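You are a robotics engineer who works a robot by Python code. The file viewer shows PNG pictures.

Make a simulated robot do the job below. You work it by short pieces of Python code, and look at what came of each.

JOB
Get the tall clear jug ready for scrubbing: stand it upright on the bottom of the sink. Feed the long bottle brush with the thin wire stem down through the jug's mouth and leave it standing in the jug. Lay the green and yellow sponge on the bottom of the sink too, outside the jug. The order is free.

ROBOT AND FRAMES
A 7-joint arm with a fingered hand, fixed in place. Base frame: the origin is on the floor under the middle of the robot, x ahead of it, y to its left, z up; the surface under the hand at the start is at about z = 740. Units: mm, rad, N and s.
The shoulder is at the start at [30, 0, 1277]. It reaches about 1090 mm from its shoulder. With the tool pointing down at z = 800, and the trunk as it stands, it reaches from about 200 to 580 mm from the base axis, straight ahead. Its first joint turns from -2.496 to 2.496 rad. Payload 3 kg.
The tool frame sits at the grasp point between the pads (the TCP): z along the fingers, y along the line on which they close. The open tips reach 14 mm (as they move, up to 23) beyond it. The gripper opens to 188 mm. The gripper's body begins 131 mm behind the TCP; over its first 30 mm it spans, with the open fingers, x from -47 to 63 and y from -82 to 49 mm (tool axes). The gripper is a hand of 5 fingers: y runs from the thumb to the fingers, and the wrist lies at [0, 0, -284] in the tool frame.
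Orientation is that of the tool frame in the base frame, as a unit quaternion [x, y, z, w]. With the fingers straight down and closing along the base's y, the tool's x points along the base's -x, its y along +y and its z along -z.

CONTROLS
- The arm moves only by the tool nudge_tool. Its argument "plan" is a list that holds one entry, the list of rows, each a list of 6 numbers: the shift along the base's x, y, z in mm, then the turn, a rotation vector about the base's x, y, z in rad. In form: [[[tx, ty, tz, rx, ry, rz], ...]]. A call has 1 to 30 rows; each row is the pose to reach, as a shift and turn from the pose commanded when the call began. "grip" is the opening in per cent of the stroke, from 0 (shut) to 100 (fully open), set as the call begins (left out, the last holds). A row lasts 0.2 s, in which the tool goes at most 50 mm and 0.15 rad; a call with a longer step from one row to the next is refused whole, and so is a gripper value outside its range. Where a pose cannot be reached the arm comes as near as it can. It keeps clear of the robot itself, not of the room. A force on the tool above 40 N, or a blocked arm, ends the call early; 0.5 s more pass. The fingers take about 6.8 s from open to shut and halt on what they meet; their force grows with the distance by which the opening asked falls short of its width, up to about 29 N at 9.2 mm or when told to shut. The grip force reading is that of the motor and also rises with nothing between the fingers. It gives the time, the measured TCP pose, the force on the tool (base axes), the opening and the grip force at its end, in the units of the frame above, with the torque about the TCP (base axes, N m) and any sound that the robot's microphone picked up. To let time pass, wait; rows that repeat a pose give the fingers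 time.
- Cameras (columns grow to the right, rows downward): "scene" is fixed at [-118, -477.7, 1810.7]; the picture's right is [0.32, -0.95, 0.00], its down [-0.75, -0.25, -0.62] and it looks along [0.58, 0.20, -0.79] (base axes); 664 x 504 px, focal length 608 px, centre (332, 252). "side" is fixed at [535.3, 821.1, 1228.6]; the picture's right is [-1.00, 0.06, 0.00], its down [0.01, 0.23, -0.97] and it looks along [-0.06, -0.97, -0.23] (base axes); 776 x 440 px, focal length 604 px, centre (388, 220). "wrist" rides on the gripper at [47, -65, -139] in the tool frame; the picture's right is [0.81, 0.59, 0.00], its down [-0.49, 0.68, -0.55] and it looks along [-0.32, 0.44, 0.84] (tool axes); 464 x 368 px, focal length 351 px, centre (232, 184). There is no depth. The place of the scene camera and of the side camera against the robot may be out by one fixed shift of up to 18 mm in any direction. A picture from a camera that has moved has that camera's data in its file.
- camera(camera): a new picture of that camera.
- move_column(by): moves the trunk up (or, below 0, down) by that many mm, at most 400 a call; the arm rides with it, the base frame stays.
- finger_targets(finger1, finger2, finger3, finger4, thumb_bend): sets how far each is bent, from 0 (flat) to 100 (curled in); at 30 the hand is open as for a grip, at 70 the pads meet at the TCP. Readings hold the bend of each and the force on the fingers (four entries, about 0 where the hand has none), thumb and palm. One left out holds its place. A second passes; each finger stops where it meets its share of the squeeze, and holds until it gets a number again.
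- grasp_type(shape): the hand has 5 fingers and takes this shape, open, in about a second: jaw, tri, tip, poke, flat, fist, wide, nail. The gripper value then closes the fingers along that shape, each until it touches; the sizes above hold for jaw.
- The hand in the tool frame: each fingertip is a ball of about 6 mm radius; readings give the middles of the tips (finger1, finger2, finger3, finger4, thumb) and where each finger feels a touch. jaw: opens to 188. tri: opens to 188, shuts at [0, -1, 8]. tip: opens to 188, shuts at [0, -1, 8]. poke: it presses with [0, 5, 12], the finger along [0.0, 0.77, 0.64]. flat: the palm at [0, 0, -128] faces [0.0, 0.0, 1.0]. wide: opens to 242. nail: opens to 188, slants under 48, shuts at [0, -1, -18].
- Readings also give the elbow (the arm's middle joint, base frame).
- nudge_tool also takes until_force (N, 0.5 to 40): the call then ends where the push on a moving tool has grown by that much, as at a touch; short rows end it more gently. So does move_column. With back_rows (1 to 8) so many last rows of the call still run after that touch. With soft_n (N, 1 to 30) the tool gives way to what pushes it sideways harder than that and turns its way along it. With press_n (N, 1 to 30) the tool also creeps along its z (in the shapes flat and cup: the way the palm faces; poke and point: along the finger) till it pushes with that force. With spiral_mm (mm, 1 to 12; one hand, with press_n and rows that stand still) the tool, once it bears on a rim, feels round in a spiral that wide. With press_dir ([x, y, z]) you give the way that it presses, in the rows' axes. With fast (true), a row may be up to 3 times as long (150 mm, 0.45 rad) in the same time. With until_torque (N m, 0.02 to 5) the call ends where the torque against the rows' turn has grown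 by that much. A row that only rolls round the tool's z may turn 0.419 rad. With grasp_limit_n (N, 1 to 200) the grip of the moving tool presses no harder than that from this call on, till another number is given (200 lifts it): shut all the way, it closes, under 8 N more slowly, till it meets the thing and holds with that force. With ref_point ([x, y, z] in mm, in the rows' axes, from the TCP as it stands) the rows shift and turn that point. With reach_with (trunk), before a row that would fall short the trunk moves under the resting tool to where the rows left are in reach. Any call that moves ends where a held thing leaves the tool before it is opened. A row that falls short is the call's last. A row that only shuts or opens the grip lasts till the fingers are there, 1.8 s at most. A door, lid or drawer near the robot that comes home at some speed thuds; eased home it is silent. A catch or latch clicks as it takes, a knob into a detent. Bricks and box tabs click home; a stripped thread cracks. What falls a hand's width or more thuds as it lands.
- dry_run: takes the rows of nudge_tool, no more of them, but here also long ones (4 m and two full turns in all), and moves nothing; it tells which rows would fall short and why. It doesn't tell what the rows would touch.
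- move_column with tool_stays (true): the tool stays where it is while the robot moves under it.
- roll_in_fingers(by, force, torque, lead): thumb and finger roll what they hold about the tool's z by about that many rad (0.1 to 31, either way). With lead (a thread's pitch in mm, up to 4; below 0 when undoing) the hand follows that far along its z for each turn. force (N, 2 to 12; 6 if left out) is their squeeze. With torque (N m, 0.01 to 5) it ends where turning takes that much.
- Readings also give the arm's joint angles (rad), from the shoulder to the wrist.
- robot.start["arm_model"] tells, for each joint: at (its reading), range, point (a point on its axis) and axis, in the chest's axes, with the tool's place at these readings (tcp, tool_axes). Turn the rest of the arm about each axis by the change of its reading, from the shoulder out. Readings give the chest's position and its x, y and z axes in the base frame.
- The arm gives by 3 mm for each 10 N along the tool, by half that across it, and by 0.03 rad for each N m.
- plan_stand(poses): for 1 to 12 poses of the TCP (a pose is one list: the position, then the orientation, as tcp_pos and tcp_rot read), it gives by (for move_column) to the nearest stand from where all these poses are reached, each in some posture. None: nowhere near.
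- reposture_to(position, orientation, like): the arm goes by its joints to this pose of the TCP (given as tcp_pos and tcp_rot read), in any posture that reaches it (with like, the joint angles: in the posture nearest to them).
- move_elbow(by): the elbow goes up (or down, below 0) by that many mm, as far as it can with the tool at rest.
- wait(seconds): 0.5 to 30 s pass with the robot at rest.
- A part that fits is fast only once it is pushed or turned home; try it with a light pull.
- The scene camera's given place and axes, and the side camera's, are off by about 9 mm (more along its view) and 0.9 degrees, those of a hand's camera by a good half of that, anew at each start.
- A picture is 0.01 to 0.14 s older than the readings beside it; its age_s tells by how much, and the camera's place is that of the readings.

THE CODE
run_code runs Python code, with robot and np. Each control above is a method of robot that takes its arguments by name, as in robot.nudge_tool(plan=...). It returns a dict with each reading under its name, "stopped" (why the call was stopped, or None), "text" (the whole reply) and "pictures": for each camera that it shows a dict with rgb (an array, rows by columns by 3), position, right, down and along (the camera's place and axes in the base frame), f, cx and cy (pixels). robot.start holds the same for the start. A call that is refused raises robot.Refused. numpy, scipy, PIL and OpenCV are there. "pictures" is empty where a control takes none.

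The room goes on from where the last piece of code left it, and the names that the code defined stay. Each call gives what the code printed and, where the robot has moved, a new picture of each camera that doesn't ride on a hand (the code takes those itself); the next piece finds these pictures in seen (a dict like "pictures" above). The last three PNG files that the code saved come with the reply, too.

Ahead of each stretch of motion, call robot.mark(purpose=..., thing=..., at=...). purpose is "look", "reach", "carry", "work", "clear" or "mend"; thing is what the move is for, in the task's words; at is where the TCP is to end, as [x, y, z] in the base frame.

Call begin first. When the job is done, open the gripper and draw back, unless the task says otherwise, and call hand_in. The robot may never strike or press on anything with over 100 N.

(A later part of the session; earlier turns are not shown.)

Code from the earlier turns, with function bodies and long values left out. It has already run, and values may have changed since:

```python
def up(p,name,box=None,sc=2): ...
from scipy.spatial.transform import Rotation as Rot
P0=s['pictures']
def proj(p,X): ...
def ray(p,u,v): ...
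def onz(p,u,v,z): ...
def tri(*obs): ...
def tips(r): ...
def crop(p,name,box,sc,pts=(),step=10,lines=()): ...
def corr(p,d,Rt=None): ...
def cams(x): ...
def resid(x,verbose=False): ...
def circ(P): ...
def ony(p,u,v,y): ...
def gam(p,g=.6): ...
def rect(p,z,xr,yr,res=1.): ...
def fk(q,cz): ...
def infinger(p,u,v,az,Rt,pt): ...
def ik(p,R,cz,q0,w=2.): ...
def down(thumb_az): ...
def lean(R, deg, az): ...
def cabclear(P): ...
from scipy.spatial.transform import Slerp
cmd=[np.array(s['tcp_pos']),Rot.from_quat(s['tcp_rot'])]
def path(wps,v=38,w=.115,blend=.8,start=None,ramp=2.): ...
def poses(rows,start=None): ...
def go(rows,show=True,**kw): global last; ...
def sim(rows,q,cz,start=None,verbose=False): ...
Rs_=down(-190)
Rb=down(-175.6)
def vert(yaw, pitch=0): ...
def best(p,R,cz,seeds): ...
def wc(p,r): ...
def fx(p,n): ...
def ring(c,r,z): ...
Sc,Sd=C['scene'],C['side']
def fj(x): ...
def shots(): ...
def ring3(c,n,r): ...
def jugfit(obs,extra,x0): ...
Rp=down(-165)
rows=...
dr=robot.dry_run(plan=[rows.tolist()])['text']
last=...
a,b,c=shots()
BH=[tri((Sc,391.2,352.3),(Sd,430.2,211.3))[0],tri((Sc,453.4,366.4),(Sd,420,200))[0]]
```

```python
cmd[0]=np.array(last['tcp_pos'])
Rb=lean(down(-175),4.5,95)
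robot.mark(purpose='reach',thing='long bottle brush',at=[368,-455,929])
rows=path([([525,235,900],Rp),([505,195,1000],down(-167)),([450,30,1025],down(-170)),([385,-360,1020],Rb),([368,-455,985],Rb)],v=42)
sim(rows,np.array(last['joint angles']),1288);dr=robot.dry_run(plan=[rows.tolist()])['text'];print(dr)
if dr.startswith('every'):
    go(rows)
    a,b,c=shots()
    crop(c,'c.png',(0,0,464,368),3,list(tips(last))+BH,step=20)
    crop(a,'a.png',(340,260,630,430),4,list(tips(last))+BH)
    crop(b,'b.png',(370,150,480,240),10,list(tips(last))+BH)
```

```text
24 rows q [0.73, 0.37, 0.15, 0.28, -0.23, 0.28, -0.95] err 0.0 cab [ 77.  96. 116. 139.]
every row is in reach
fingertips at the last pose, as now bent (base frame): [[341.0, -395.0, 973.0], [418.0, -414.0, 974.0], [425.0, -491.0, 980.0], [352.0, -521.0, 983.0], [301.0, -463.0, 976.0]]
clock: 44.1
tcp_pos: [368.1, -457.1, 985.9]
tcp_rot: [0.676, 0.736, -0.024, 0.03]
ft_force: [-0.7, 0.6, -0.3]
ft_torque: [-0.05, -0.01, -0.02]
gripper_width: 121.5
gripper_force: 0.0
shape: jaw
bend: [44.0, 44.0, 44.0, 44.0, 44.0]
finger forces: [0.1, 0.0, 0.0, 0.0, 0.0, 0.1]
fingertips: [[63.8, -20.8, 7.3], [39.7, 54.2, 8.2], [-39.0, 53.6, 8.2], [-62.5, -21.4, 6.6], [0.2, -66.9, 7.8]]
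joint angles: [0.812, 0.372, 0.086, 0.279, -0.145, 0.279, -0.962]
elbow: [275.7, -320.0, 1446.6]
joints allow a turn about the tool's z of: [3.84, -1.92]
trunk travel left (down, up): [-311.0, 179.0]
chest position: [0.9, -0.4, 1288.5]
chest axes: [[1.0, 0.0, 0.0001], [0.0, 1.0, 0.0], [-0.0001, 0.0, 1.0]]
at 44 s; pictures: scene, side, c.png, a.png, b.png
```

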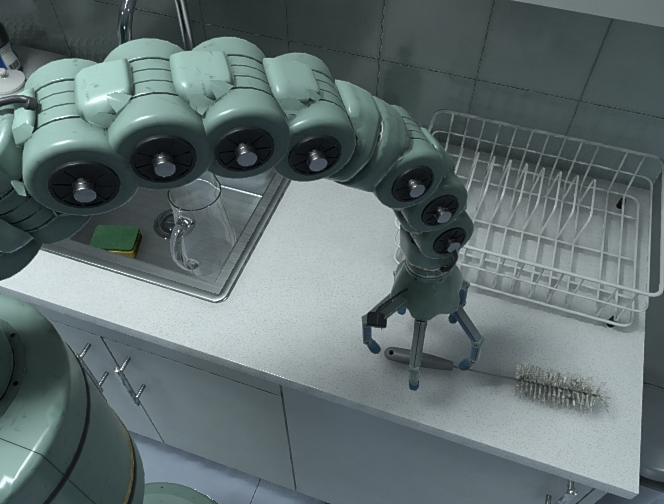

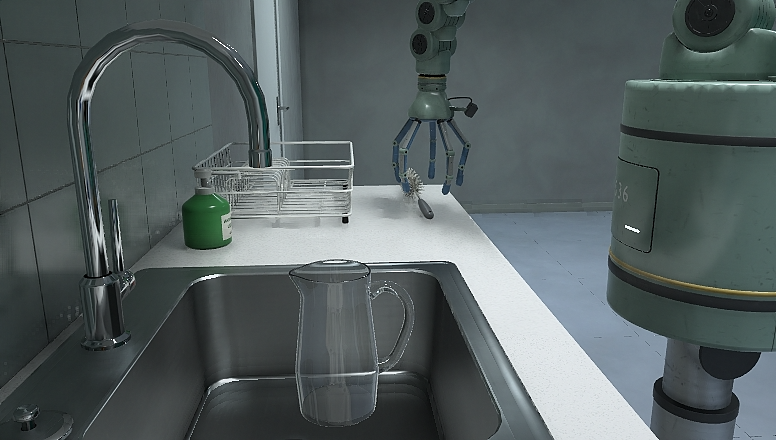

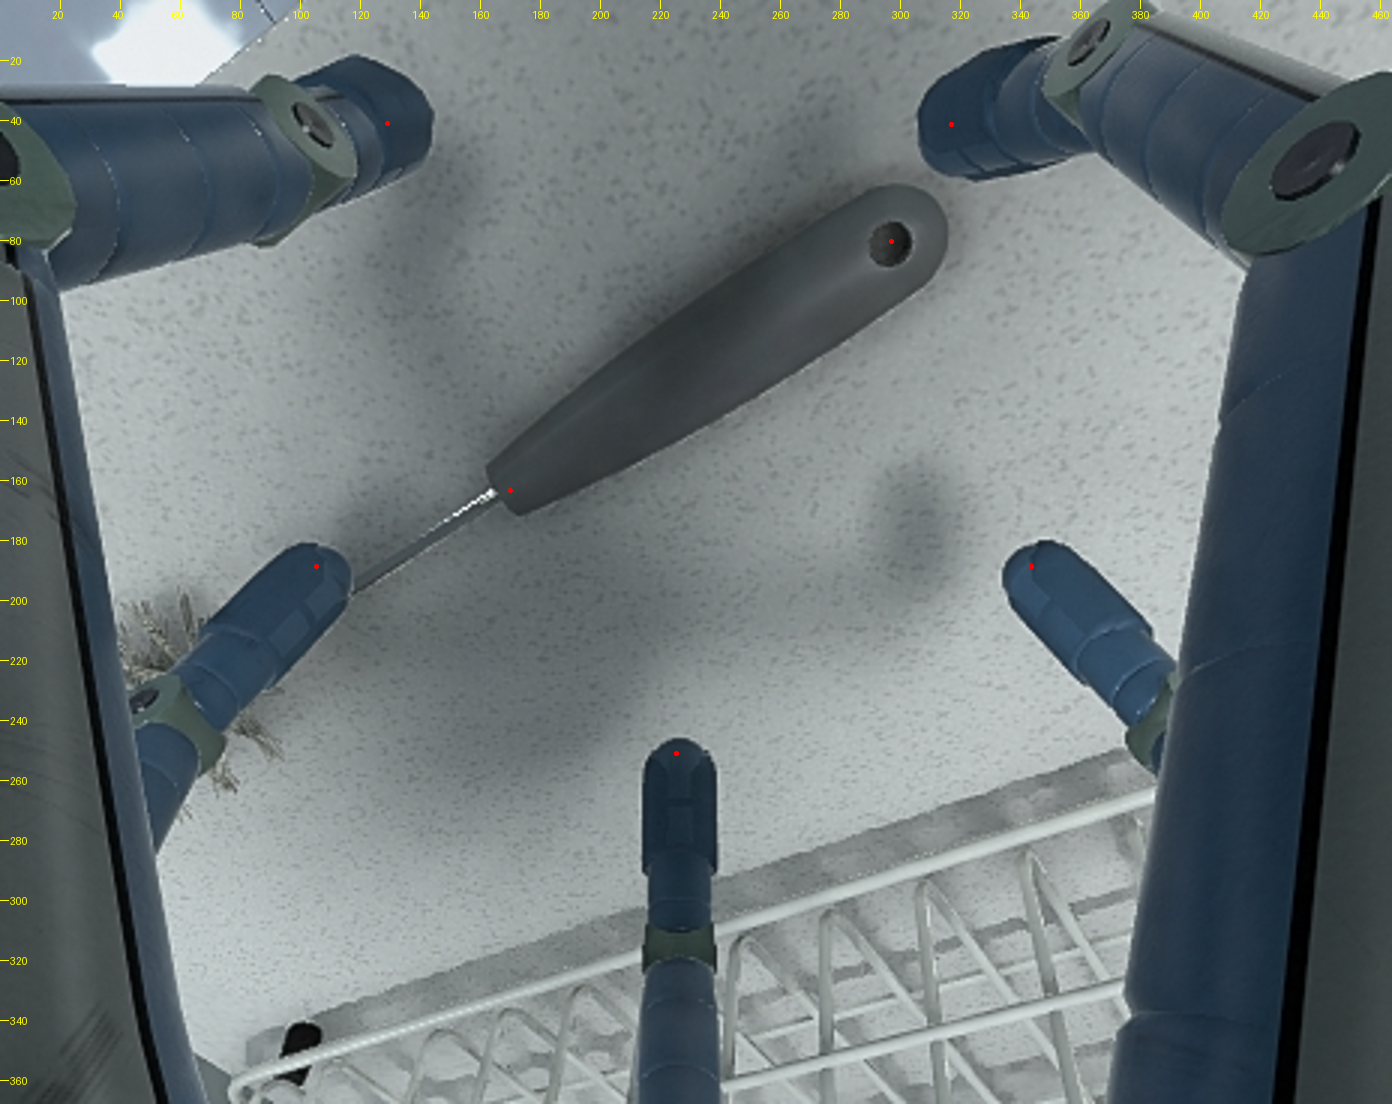

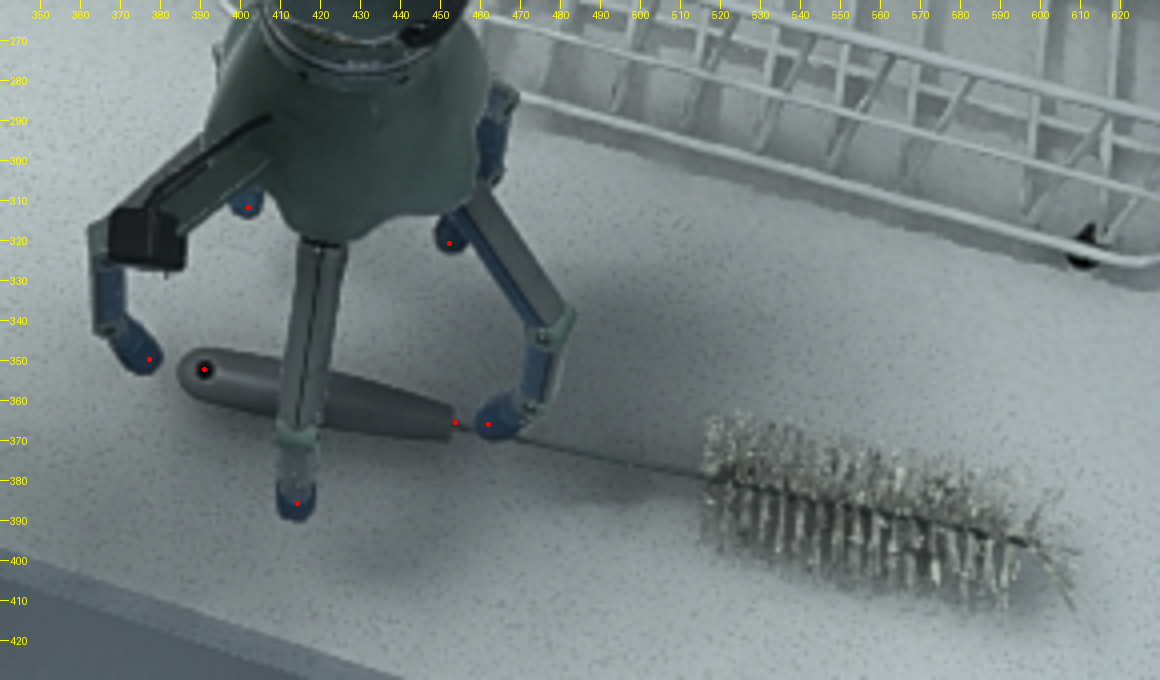

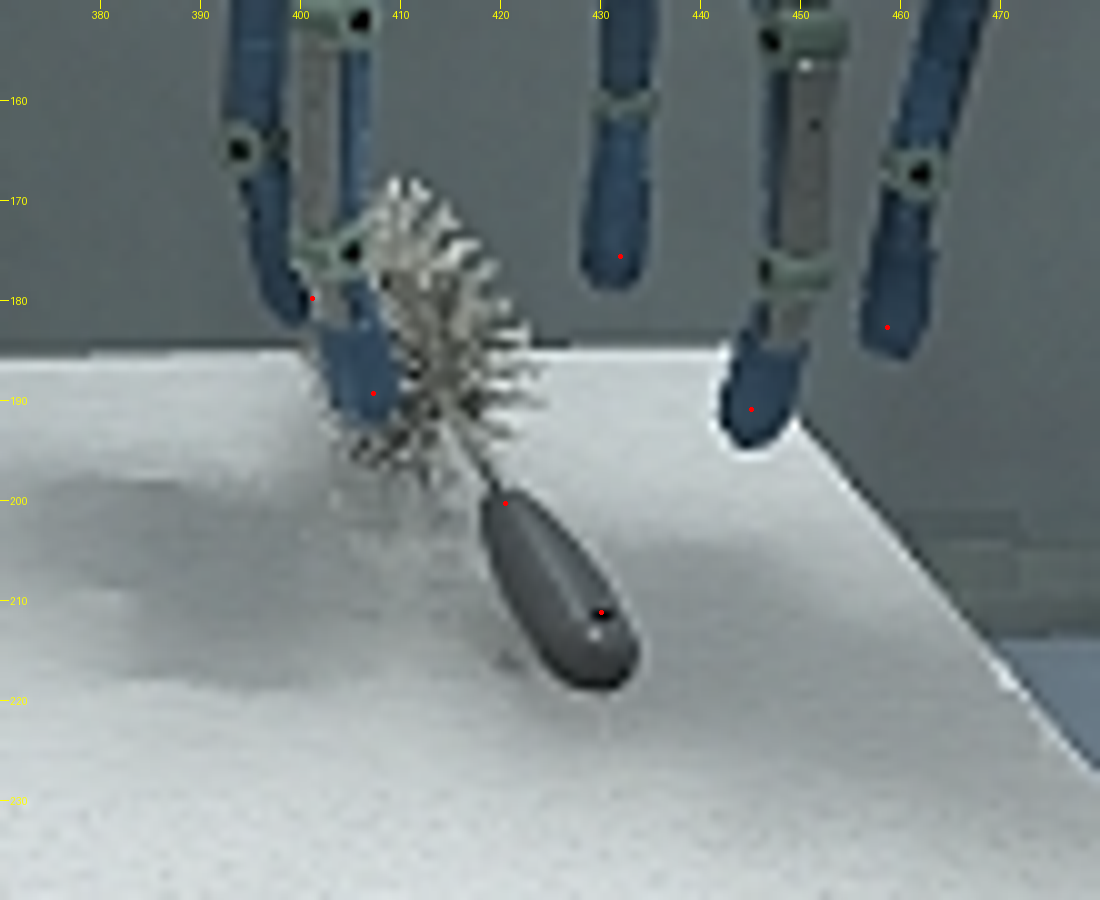

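```python
go(path([([367.5,-452,928.5],Rb)],v=16),grip=46)
a,b,c=shots();print(tips(last))
crop(c,'c.png',(80,20,400,300),3,list(tips(last))+BH,step=20)
crop(b,'b.png',(370,150,480,240),10,list(tips(last))+BH)
```

```text
clock: 45.6
tcp_pos: [367.9, -453.4, 928.8]
tcp_rot: [0.676, 0.736, -0.024, 0.029]
ft_force: [-0.2, 0.0, -0.4]
ft_torque: [-0.03, -0.03, -0.01]
gripper_width: 85.8
gripper_force: 0.1
shape: jaw
bend: [52.0, 52.0, 52.0, 52.0, 52.0]
finger forces: [0.1, 0.0, 0.0, 0.0, 0.0, 0.0]
fingertips: [[46.6, -15.0, 6.9], [29.0, 40.3, 7.9], [-28.5, 40.0, 7.9], [-47.3, -15.5, 6.9], [-0.3, -48.9, 7.8]]
joint angles: [0.799, 0.414, 0.091, 0.276, -0.138, 0.244, -0.962]
elbow: [284.6, -326.7, 1404.2]
joints allow a turn about the tool's z of: [4.189, -1.92]
trunk travel left (down, up): [-311.0, 179.0]
chest position: [1.0, -0.5, 1288.5]
chest axes: [[1.0, 0.0, 0.0], [0.0, 1.0, 0.0], [0.0, 0.0, 1.0]]
[[ 349.1 -408.9  918.4]
 [ 405.7 -421.8  918.9]
 [ 410.2 -478.9  923.2]
 [ 356.5 -502.2  925.4]
 [ 319.3 -458.4  920.9]]
at 46 s; pictures: scene, side, c.png, b.png
```

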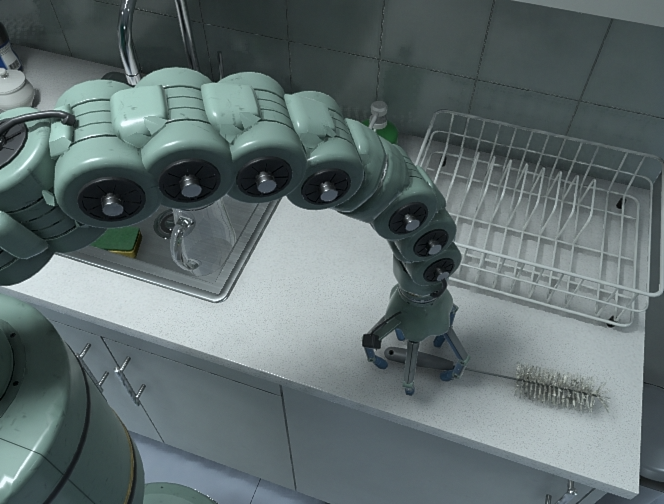

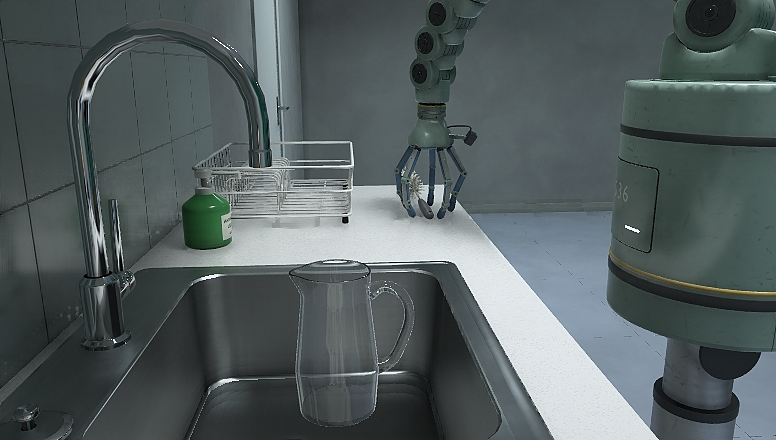

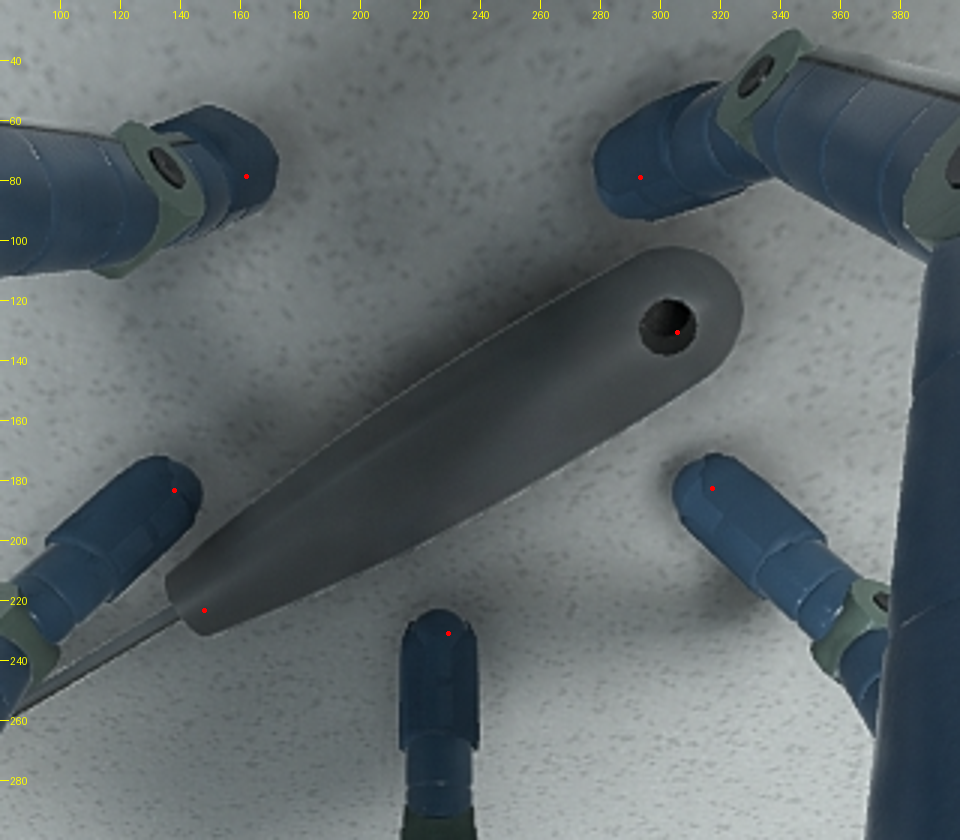

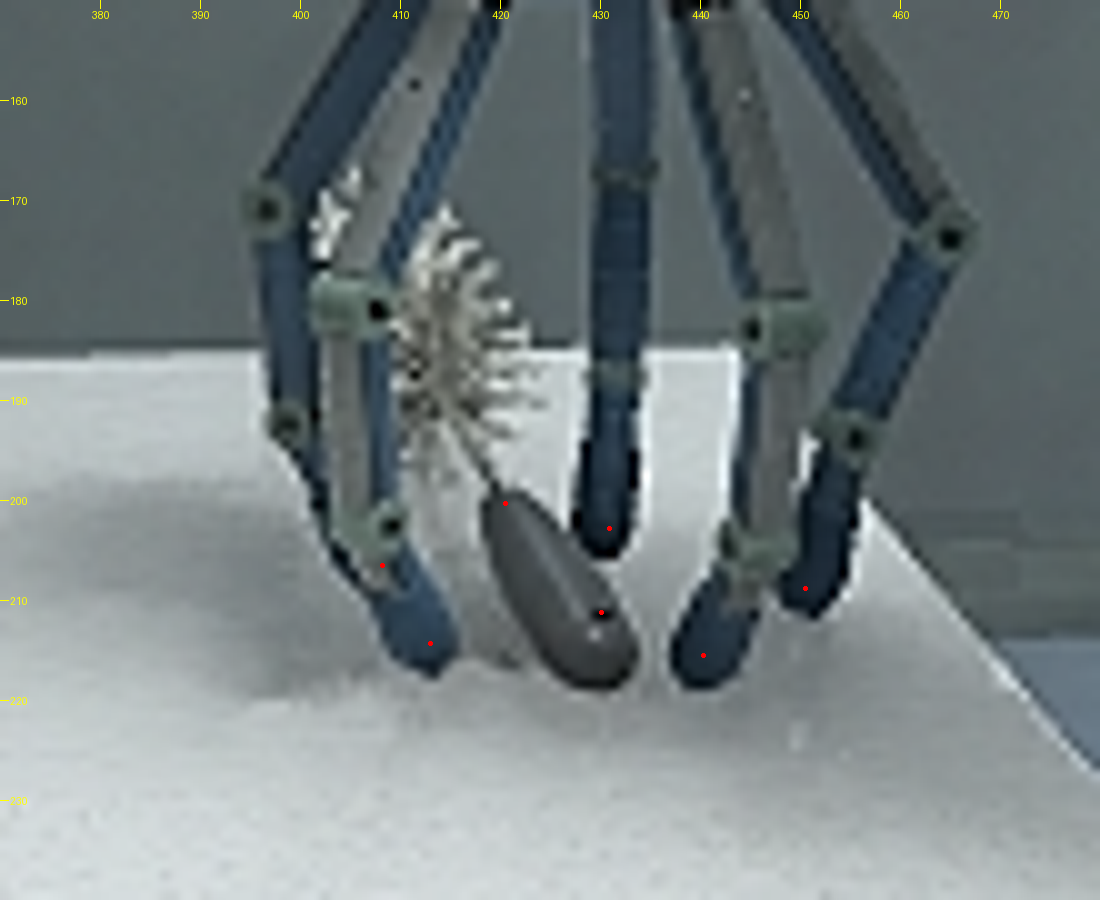

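```python
go([[0,0,-d,0,0,0] for d in(.5,1,1.5,2)],grip=0,grasp_limit_n=16)
a,b,c=shots();print(tips(last))
crop(c,'c.png',(80,20,400,300),3,list(tips(last))+BH,step=20)
crop(b,'b.png',(370,150,480,240),10,list(tips(last))+BH)
```

```text
clock: 51.7
tcp_pos: [366.7, -453.6, 926.5]
tcp_rot: [0.675, 0.737, -0.024, 0.03]
ft_force: [-0.4, -0.2, -0.5]
ft_torque: [-0.01, 0.01, 0.02]
gripper_width: 5.1
gripper_force: 16.5
shape: jaw
bend: [69.0, 71.0, 70.0, 69.0, 72.0]
finger forces: [0.3, 0.1, 0.1, 0.0, 0.0, 0.1]
fingertips: [[6.8, -1.9, 9.0], [4.0, 6.1, 1.3], [-5.4, 6.4, 1.7], [-7.6, -1.8, 8.0], [0.3, 0.3, 4.9]]
touch: [[30.9, -3.3, -18.4], -, -, -, -]
joint angles: [0.799, 0.415, 0.093, 0.276, -0.14, 0.241, -0.962]
elbow: [283.6, -324.0, 1403.3]
joints allow a turn about the tool's z of: [4.189, -1.92]
trunk travel left (down, up): [-311.0, 179.0]
chest position: [1.0, -0.6, 1288.5]
chest axes: [[1.0, 0.0, 0.0], [0.0, 1.0, 0.0001], [0.0, -0.0001, 1.0]]
[[ 364.3 -447.7  917. ]
 [ 372.4 -449.2  924.9]
 [ 373.6 -458.5  925.3]
 [ 365.7 -461.9  919.1]
 [ 367.  -453.6  921.6]]
at 52 s; pictures: scene, side, c.png, b.png
```

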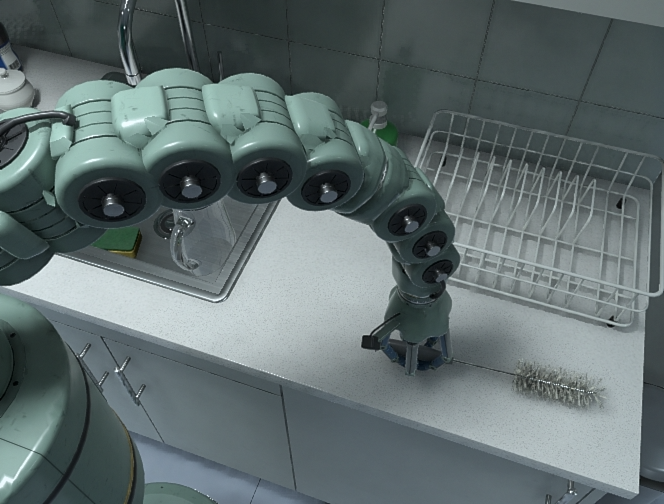

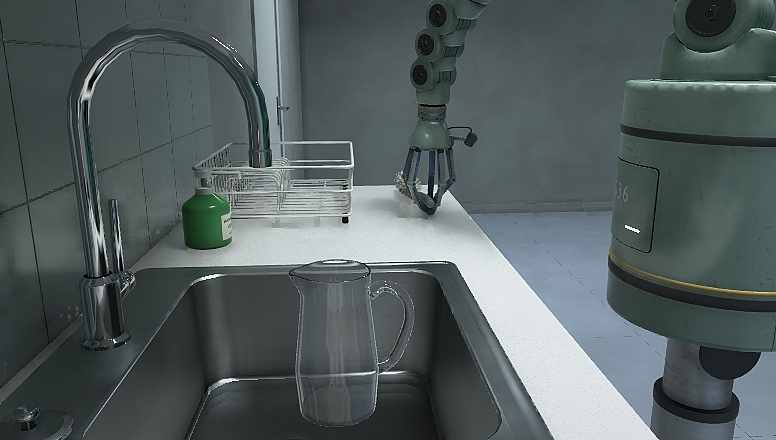

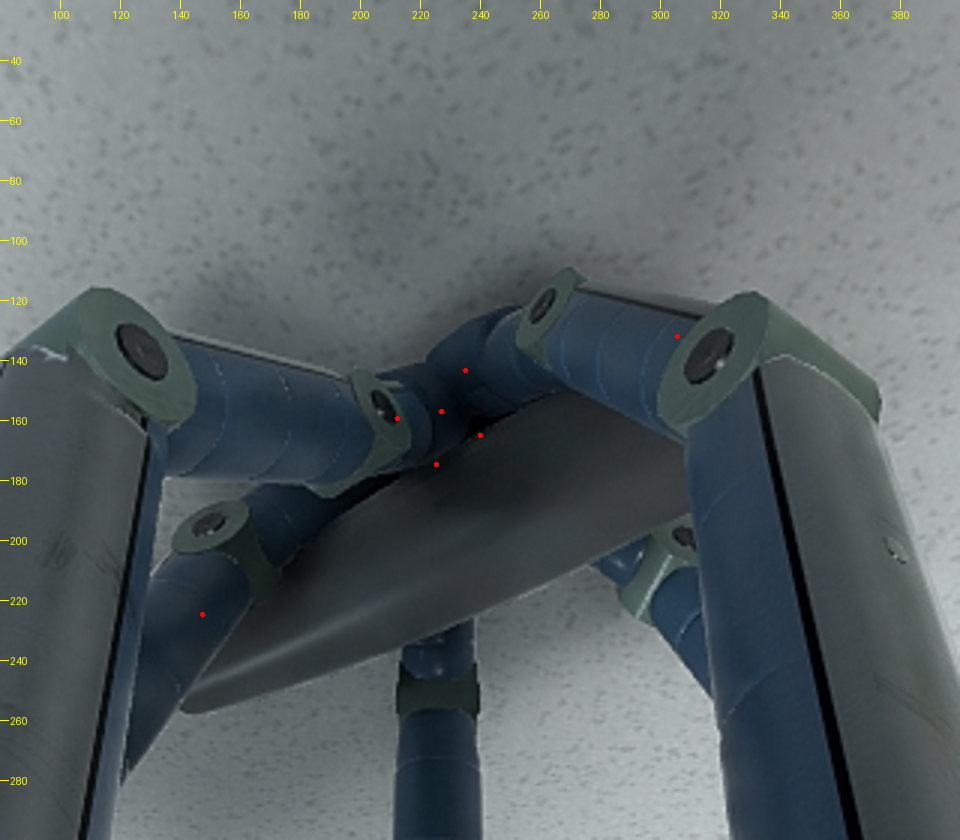

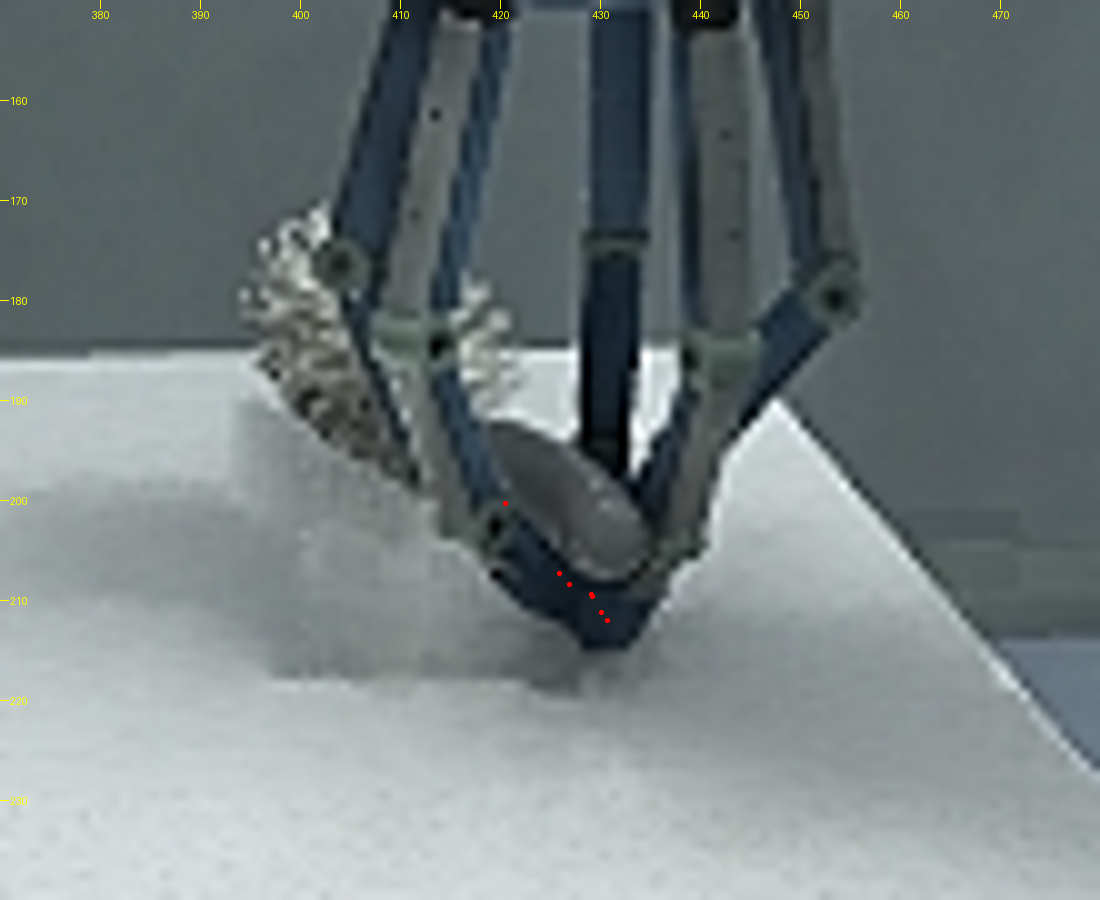

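```python
robot.mark(purpose='mend',thing='long bottle brush',at=[374,-455,931])
last=robot.finger_targets(finger1=43,finger2=55,finger3=55,finger4=43,thumb_bend=57);print(last['text'])
a,b,c=shots();print(tips(last))
crop(c,'c.png',(80,20,400,300),4,list(tips(last))+BH,step=20)
crop(b,'b.png',(370,150,480,240),10,list(tips(last))+BH)
crop(a,'a.png',(350,310,630,430),5,list(tips(last))+BH)
```

```text
clock: 53.0
tcp_pos: [367.4, -453.7, 929.3]
tcp_rot: [0.675, 0.736, -0.023, 0.029]
ft_force: [1.2, -1.8, 4.6]
mean force: [0.28, -0.76, 2.31]
ft_torque: [0.03, 0.0, 0.0]
gripper_width: 18.7
gripper_force: 1.8
shape: fingers
bend: [62.0, 55.0, 55.0, 56.0, 59.0]
finger forces: [5.4, 0.1, 0.1, 0.0, 0.0, 0.1]
fingertips: [[22.0, -7.4, 9.9], [24.9, 33.9, 7.7], [-24.6, 33.2, 7.6], [-36.2, -12.4, 11.5], [0.9, -33.1, 8.4]]
touch: [[22.6, -4.5, 17.2], -, -, -, -]
joint angles: [0.799, 0.414, 0.093, 0.276, -0.138, 0.243, -0.963]
elbow: [283.1, -325.5, 1403.5]
trunk travel left (down, up): [-311.0, 179.0]
chest position: [0.9, -0.4, 1288.5]
chest axes: [[1.0, 0.0, 0.0001], [0.0, 1.0, -0.0001], [-0.0001, 0.0001, 1.0]]
[[ 358.3 -433.2  917.8]
 [ 399.1 -426.6  920. ]
 [ 402.7 -475.8  923.7]
 [ 358.3 -491.6  920.4]
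 [ 334.4 -456.3  920.7]]
at 53 s; pictures: scene, side, c.png, b.png, a.png
```

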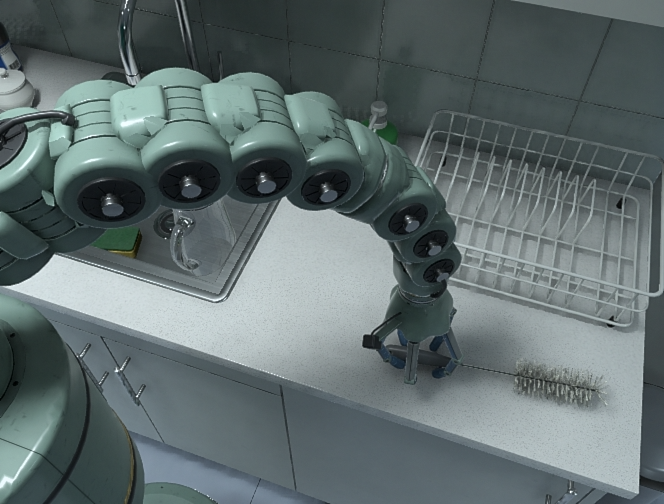

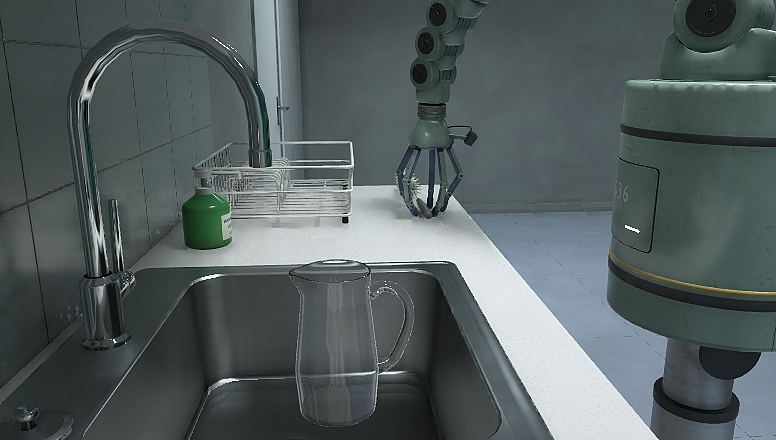

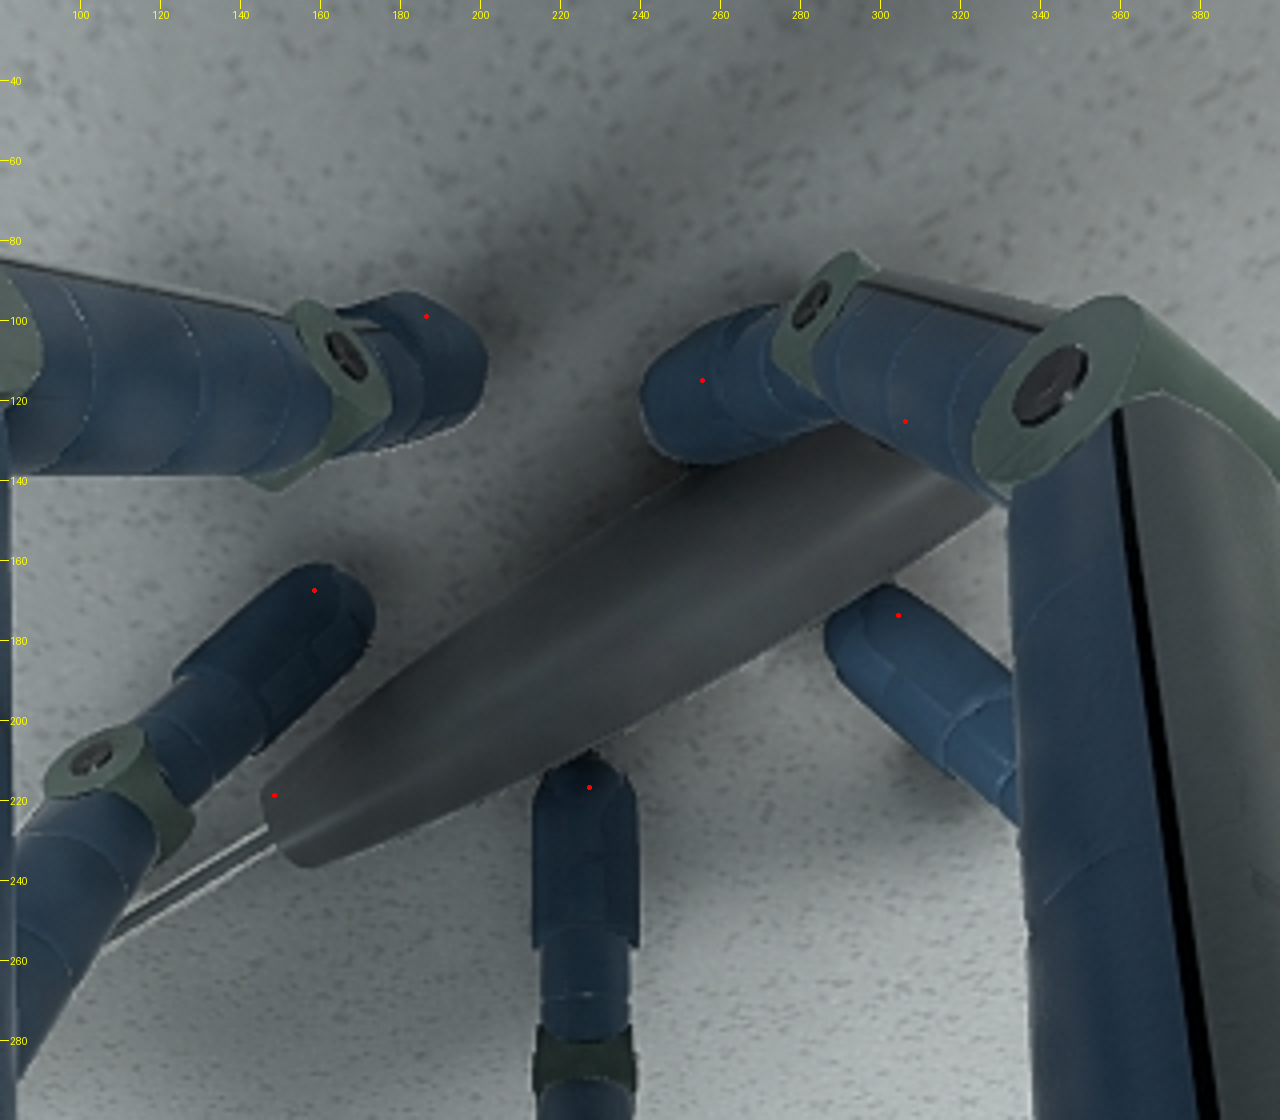

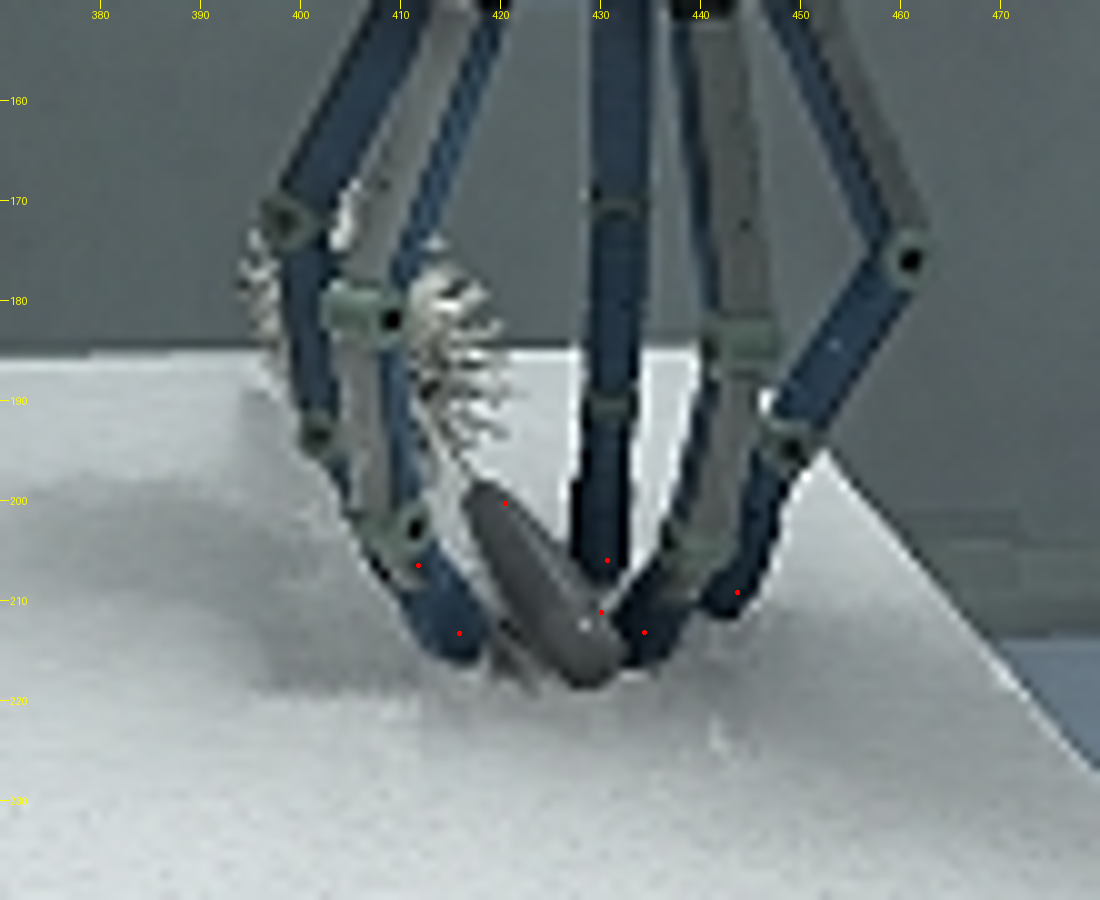

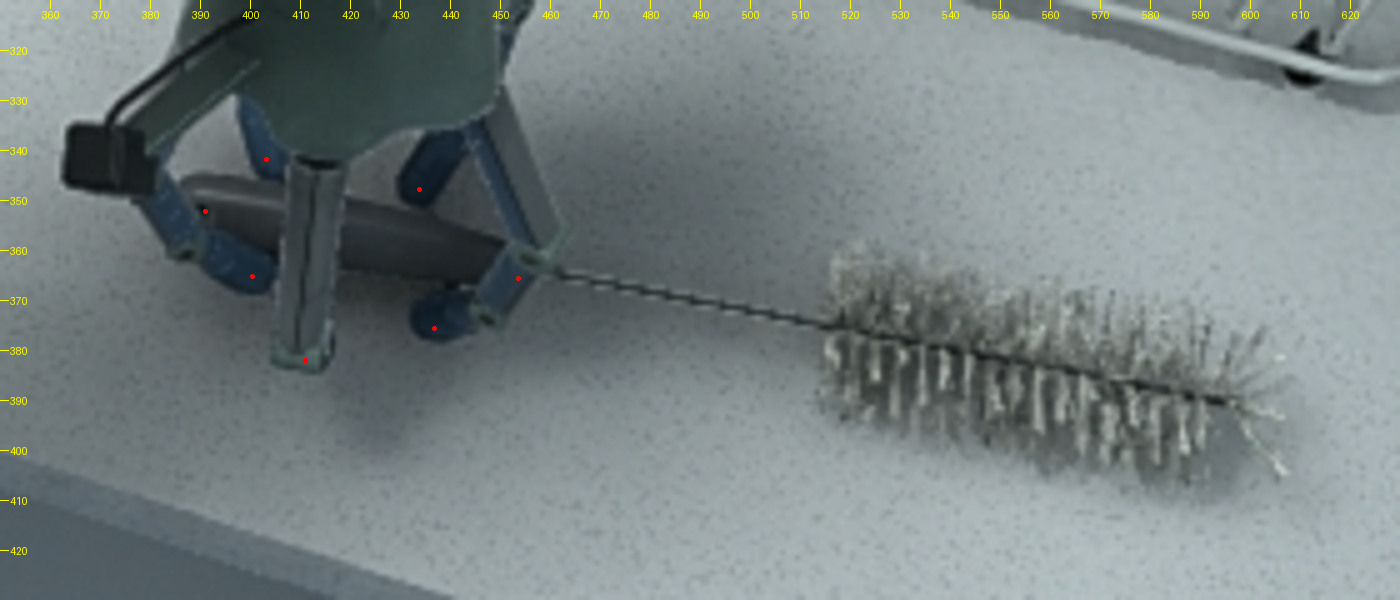

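```python
go([[1,0,3,0,0,0],[2,0,5,0,0,0]])
if last['bend'][0]>46 or last['bend'][3]>46:
    last=robot.finger_targets(finger1=43,finger4=43);print(last['text'])
a,b,c=shots();print(tips(last))
crop(c,'c.png',(80,20,400,300),4,list(tips(last))+BH,step=20)
crop(b,'b.png',(400,180,460,230),16,list(tips(last))+BH)
crop(a,'a.png',(370,325,490,395),10,list(tips(last))+BH)
```

```text
clock: 54.0
tcp_pos: [368.7, -452.9, 933.1]
tcp_rot: [0.676, 0.736, -0.023, 0.03]
ft_force: [0.5, -1.4, 2.8]
ft_torque: [0.1, 0.03, -0.04]
gripper_width: 33.6
gripper_force: 1.6
shape: fingers
bend: [54.0, 55.0, 55.0, 45.0, 56.0]
finger forces: [2.8, 0.0, 0.1, 0.1, 0.0, 0.0]
fingertips: [[40.9, -13.1, 12.9], [23.9, 33.8, 7.1], [-24.6, 33.2, 7.6], [-62.0, -20.3, 8.8], [-0.1, -39.1, 6.2]]
touch: [[43.8, -11.0, 18.7], -, -, -, -]
joint angles: [0.798, 0.412, 0.091, 0.274, -0.138, 0.248, -0.96]
elbow: [283.6, -323.6, 1407.3]
joints allow a turn about the tool's z of: [4.189, -1.92]
trunk travel left (down, up): [-311.0, 179.0]
chest position: [1.0, -0.5, 1288.5]
chest axes: [[1.0, 0.0, 0.0], [0.0, 1.0, 0.0], [0.0, 0.0, 1.0]]
clock: 55.3
tcp_pos: [369.4, -453.6, 933.8]
tcp_rot: [0.676, 0.737, -0.022, 0.024]
ft_force: [0.0, 0.6, 5.5]
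mean force: [0.18, -0.28, 3.22]
ft_torque: [0.35, 0.15, -0.02]
gripper_width: 53.2
gripper_force: 3.2
shape: fingers
bend: [43.0, 55.0, 55.0, 43.0, 56.0]
finger forces: [5.5, 0.0, 0.0, 0.1, 0.0, 0.0]
fingertips: [[66.3, -21.3, 13.0], [23.9, 33.8, 7.1], [-24.6, 33.2, 7.6], [-66.6, -22.3, 7.6], [-0.1, -39.1, 6.2]]
touch: [[70.6, -19.9, 19.3], -, -, -, -]
joint angles: [0.796, 0.414, 0.093, 0.271, -0.133, 0.253, -0.965]
elbow: [285.4, -324.7, 1405.3]
trunk travel left (down, up): [-311.0, 179.0]
chest position: [0.8, -0.3, 1288.5]
chest axes: [[1.0, 0.0, 0.0001], [0.0, 1.0, -0.0002], [-0.0001, 0.0002, 1.0]]
[[ 342.6 -390.4  916.5]
 [ 401.1 -427.4  925.2]
 [ 404.6 -475.7  927.8]
 [ 353.  -522.2  930.5]
 [ 330.5 -457.5  927.6]]
at 55 s; pictures: scene, side, c.png, b.png, a.png
```

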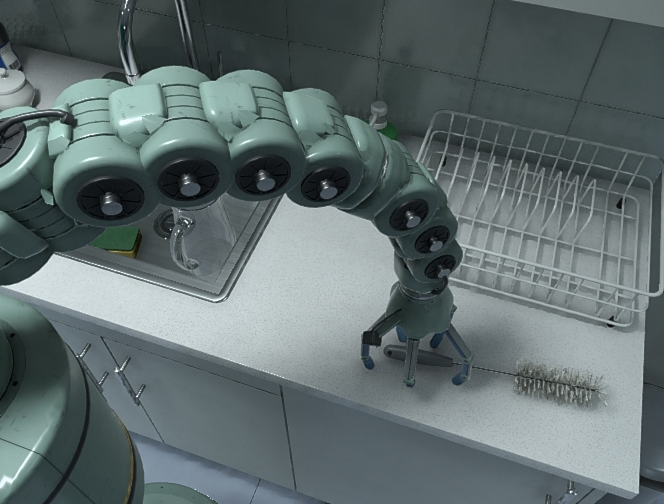

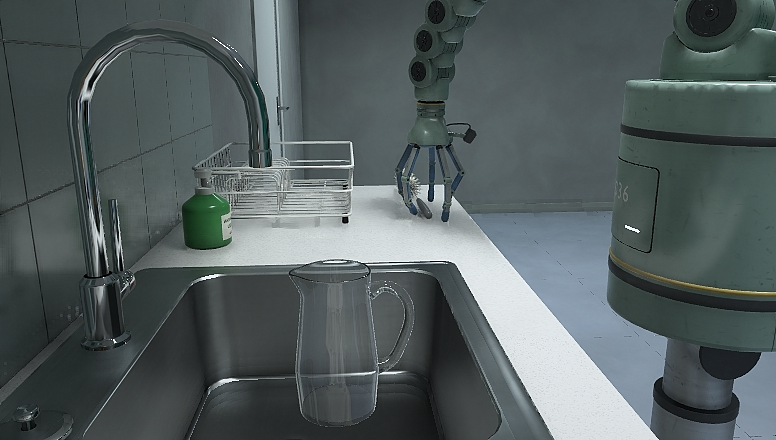

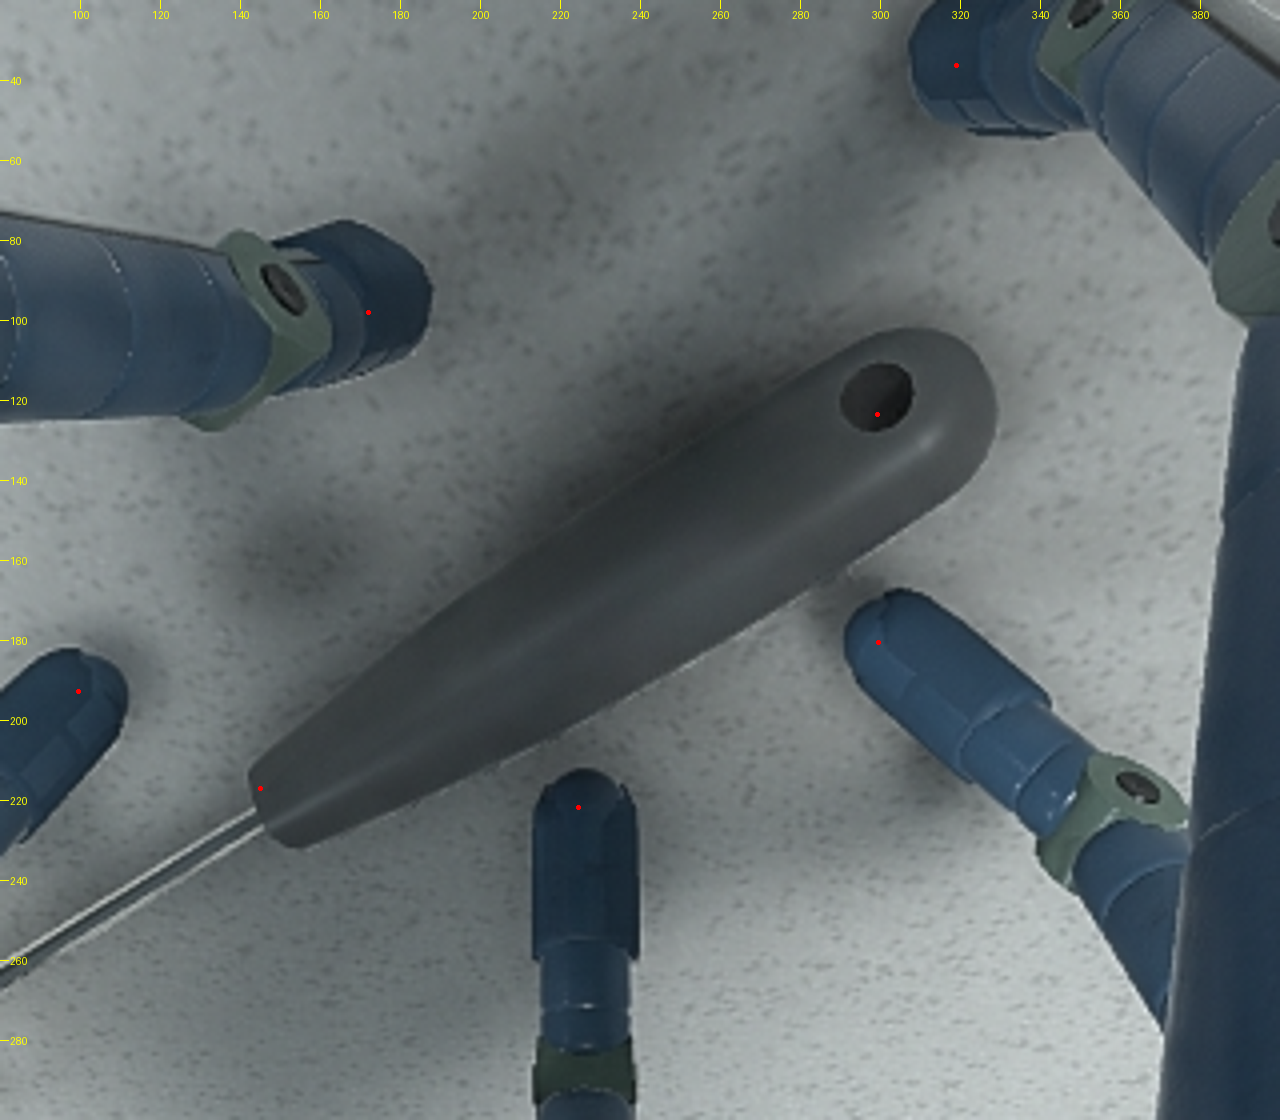

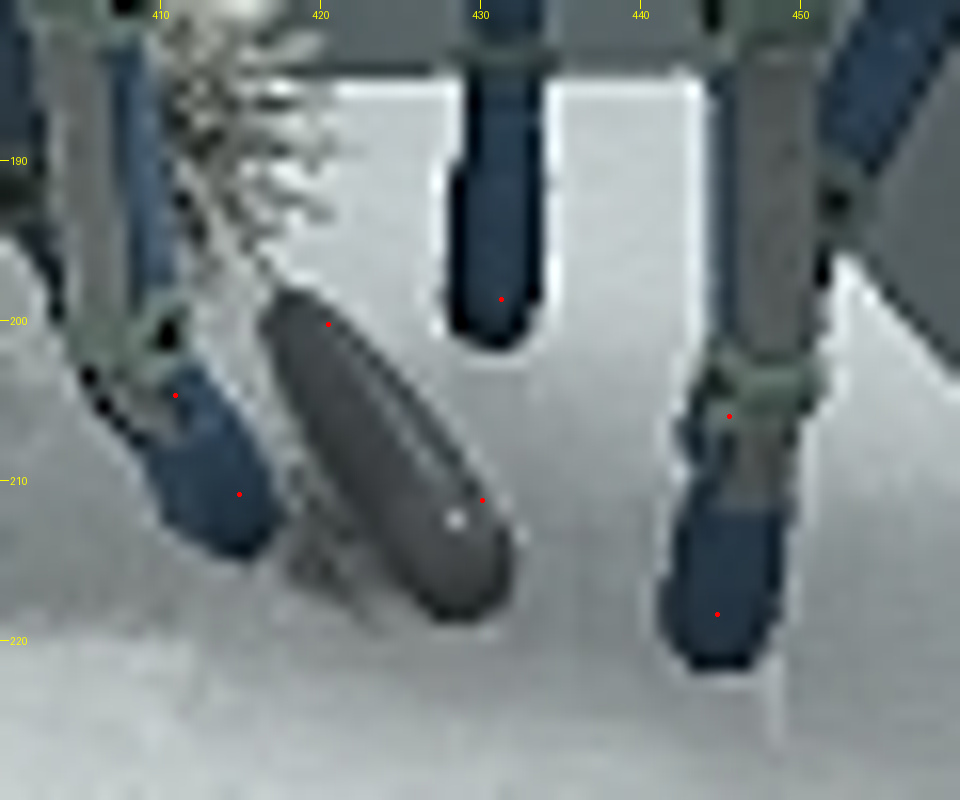

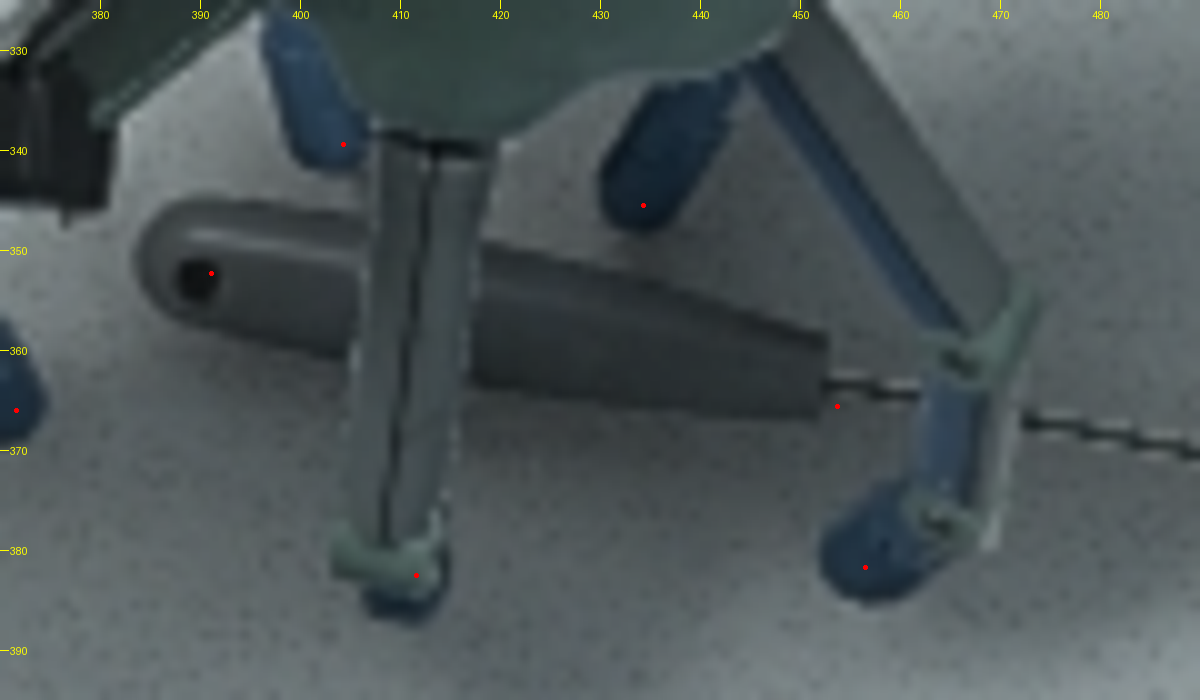

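```python
print(tri((a,452.5,363.2),(b,418,199.3),(c,145.5,223.5)), tri((a,390,350.8),(b,428.3,214.7),(c,308,123)))
last=robot.finger_targets(finger1=17);print(last['fingertips'],last['finger forces'],last['tcp_pos'],last['ft_force'])
if max(last['finger forces'])<1:
    go(path([([378.5,-454,931],Rb)],v=8,ramp=1),show=False);print(last['tcp_pos'],last['finger forces'],tips(last))
    a,b,c=shots()
    crop(c,'c.png',(80,20,400,300),3,list(tips(last)),step=20)
    crop(b,'b.png',(400,180,460,230),16,list(tips(last)))
```

```text
(array([ 382.5, -511.5,  931.8]), [array([ 1.4, -0.4]), array([1.1, 0.1]), array([3.9, 0. ])]) (array([ 375.2, -410.6,  920.6]), [array([-0.2,  0.4]), array([-0.3, -0.2]), array([ 0. , -0.1])])
[[102.2, -32.9, 3.7], [23.9, 33.8, 7.1], [-24.6, 33.2, 7.6], [-66.6, -22.3, 7.6], [-0.1, -39.1, 6.2]] [0.0, 0.0, 0.0, 0.1, 0.0, 0.1] [369.3, -453.1, 931.8] [0.2, -0.6, 0.4]
[376.6, -455.5, 931.3] [0.0, 0.1, 0.0, 0.0, 0.1, 0.1] [[ 329.9 -345.5  923.3]
 [ 408.3 -429.3  922.6]
 [ 411.9 -477.6  925.8]
 [ 360.3 -524.2  928.7]
 [ 337.7 -459.5  924.9]]
at 58 s; pictures: scene, side, c.png, b.png
```

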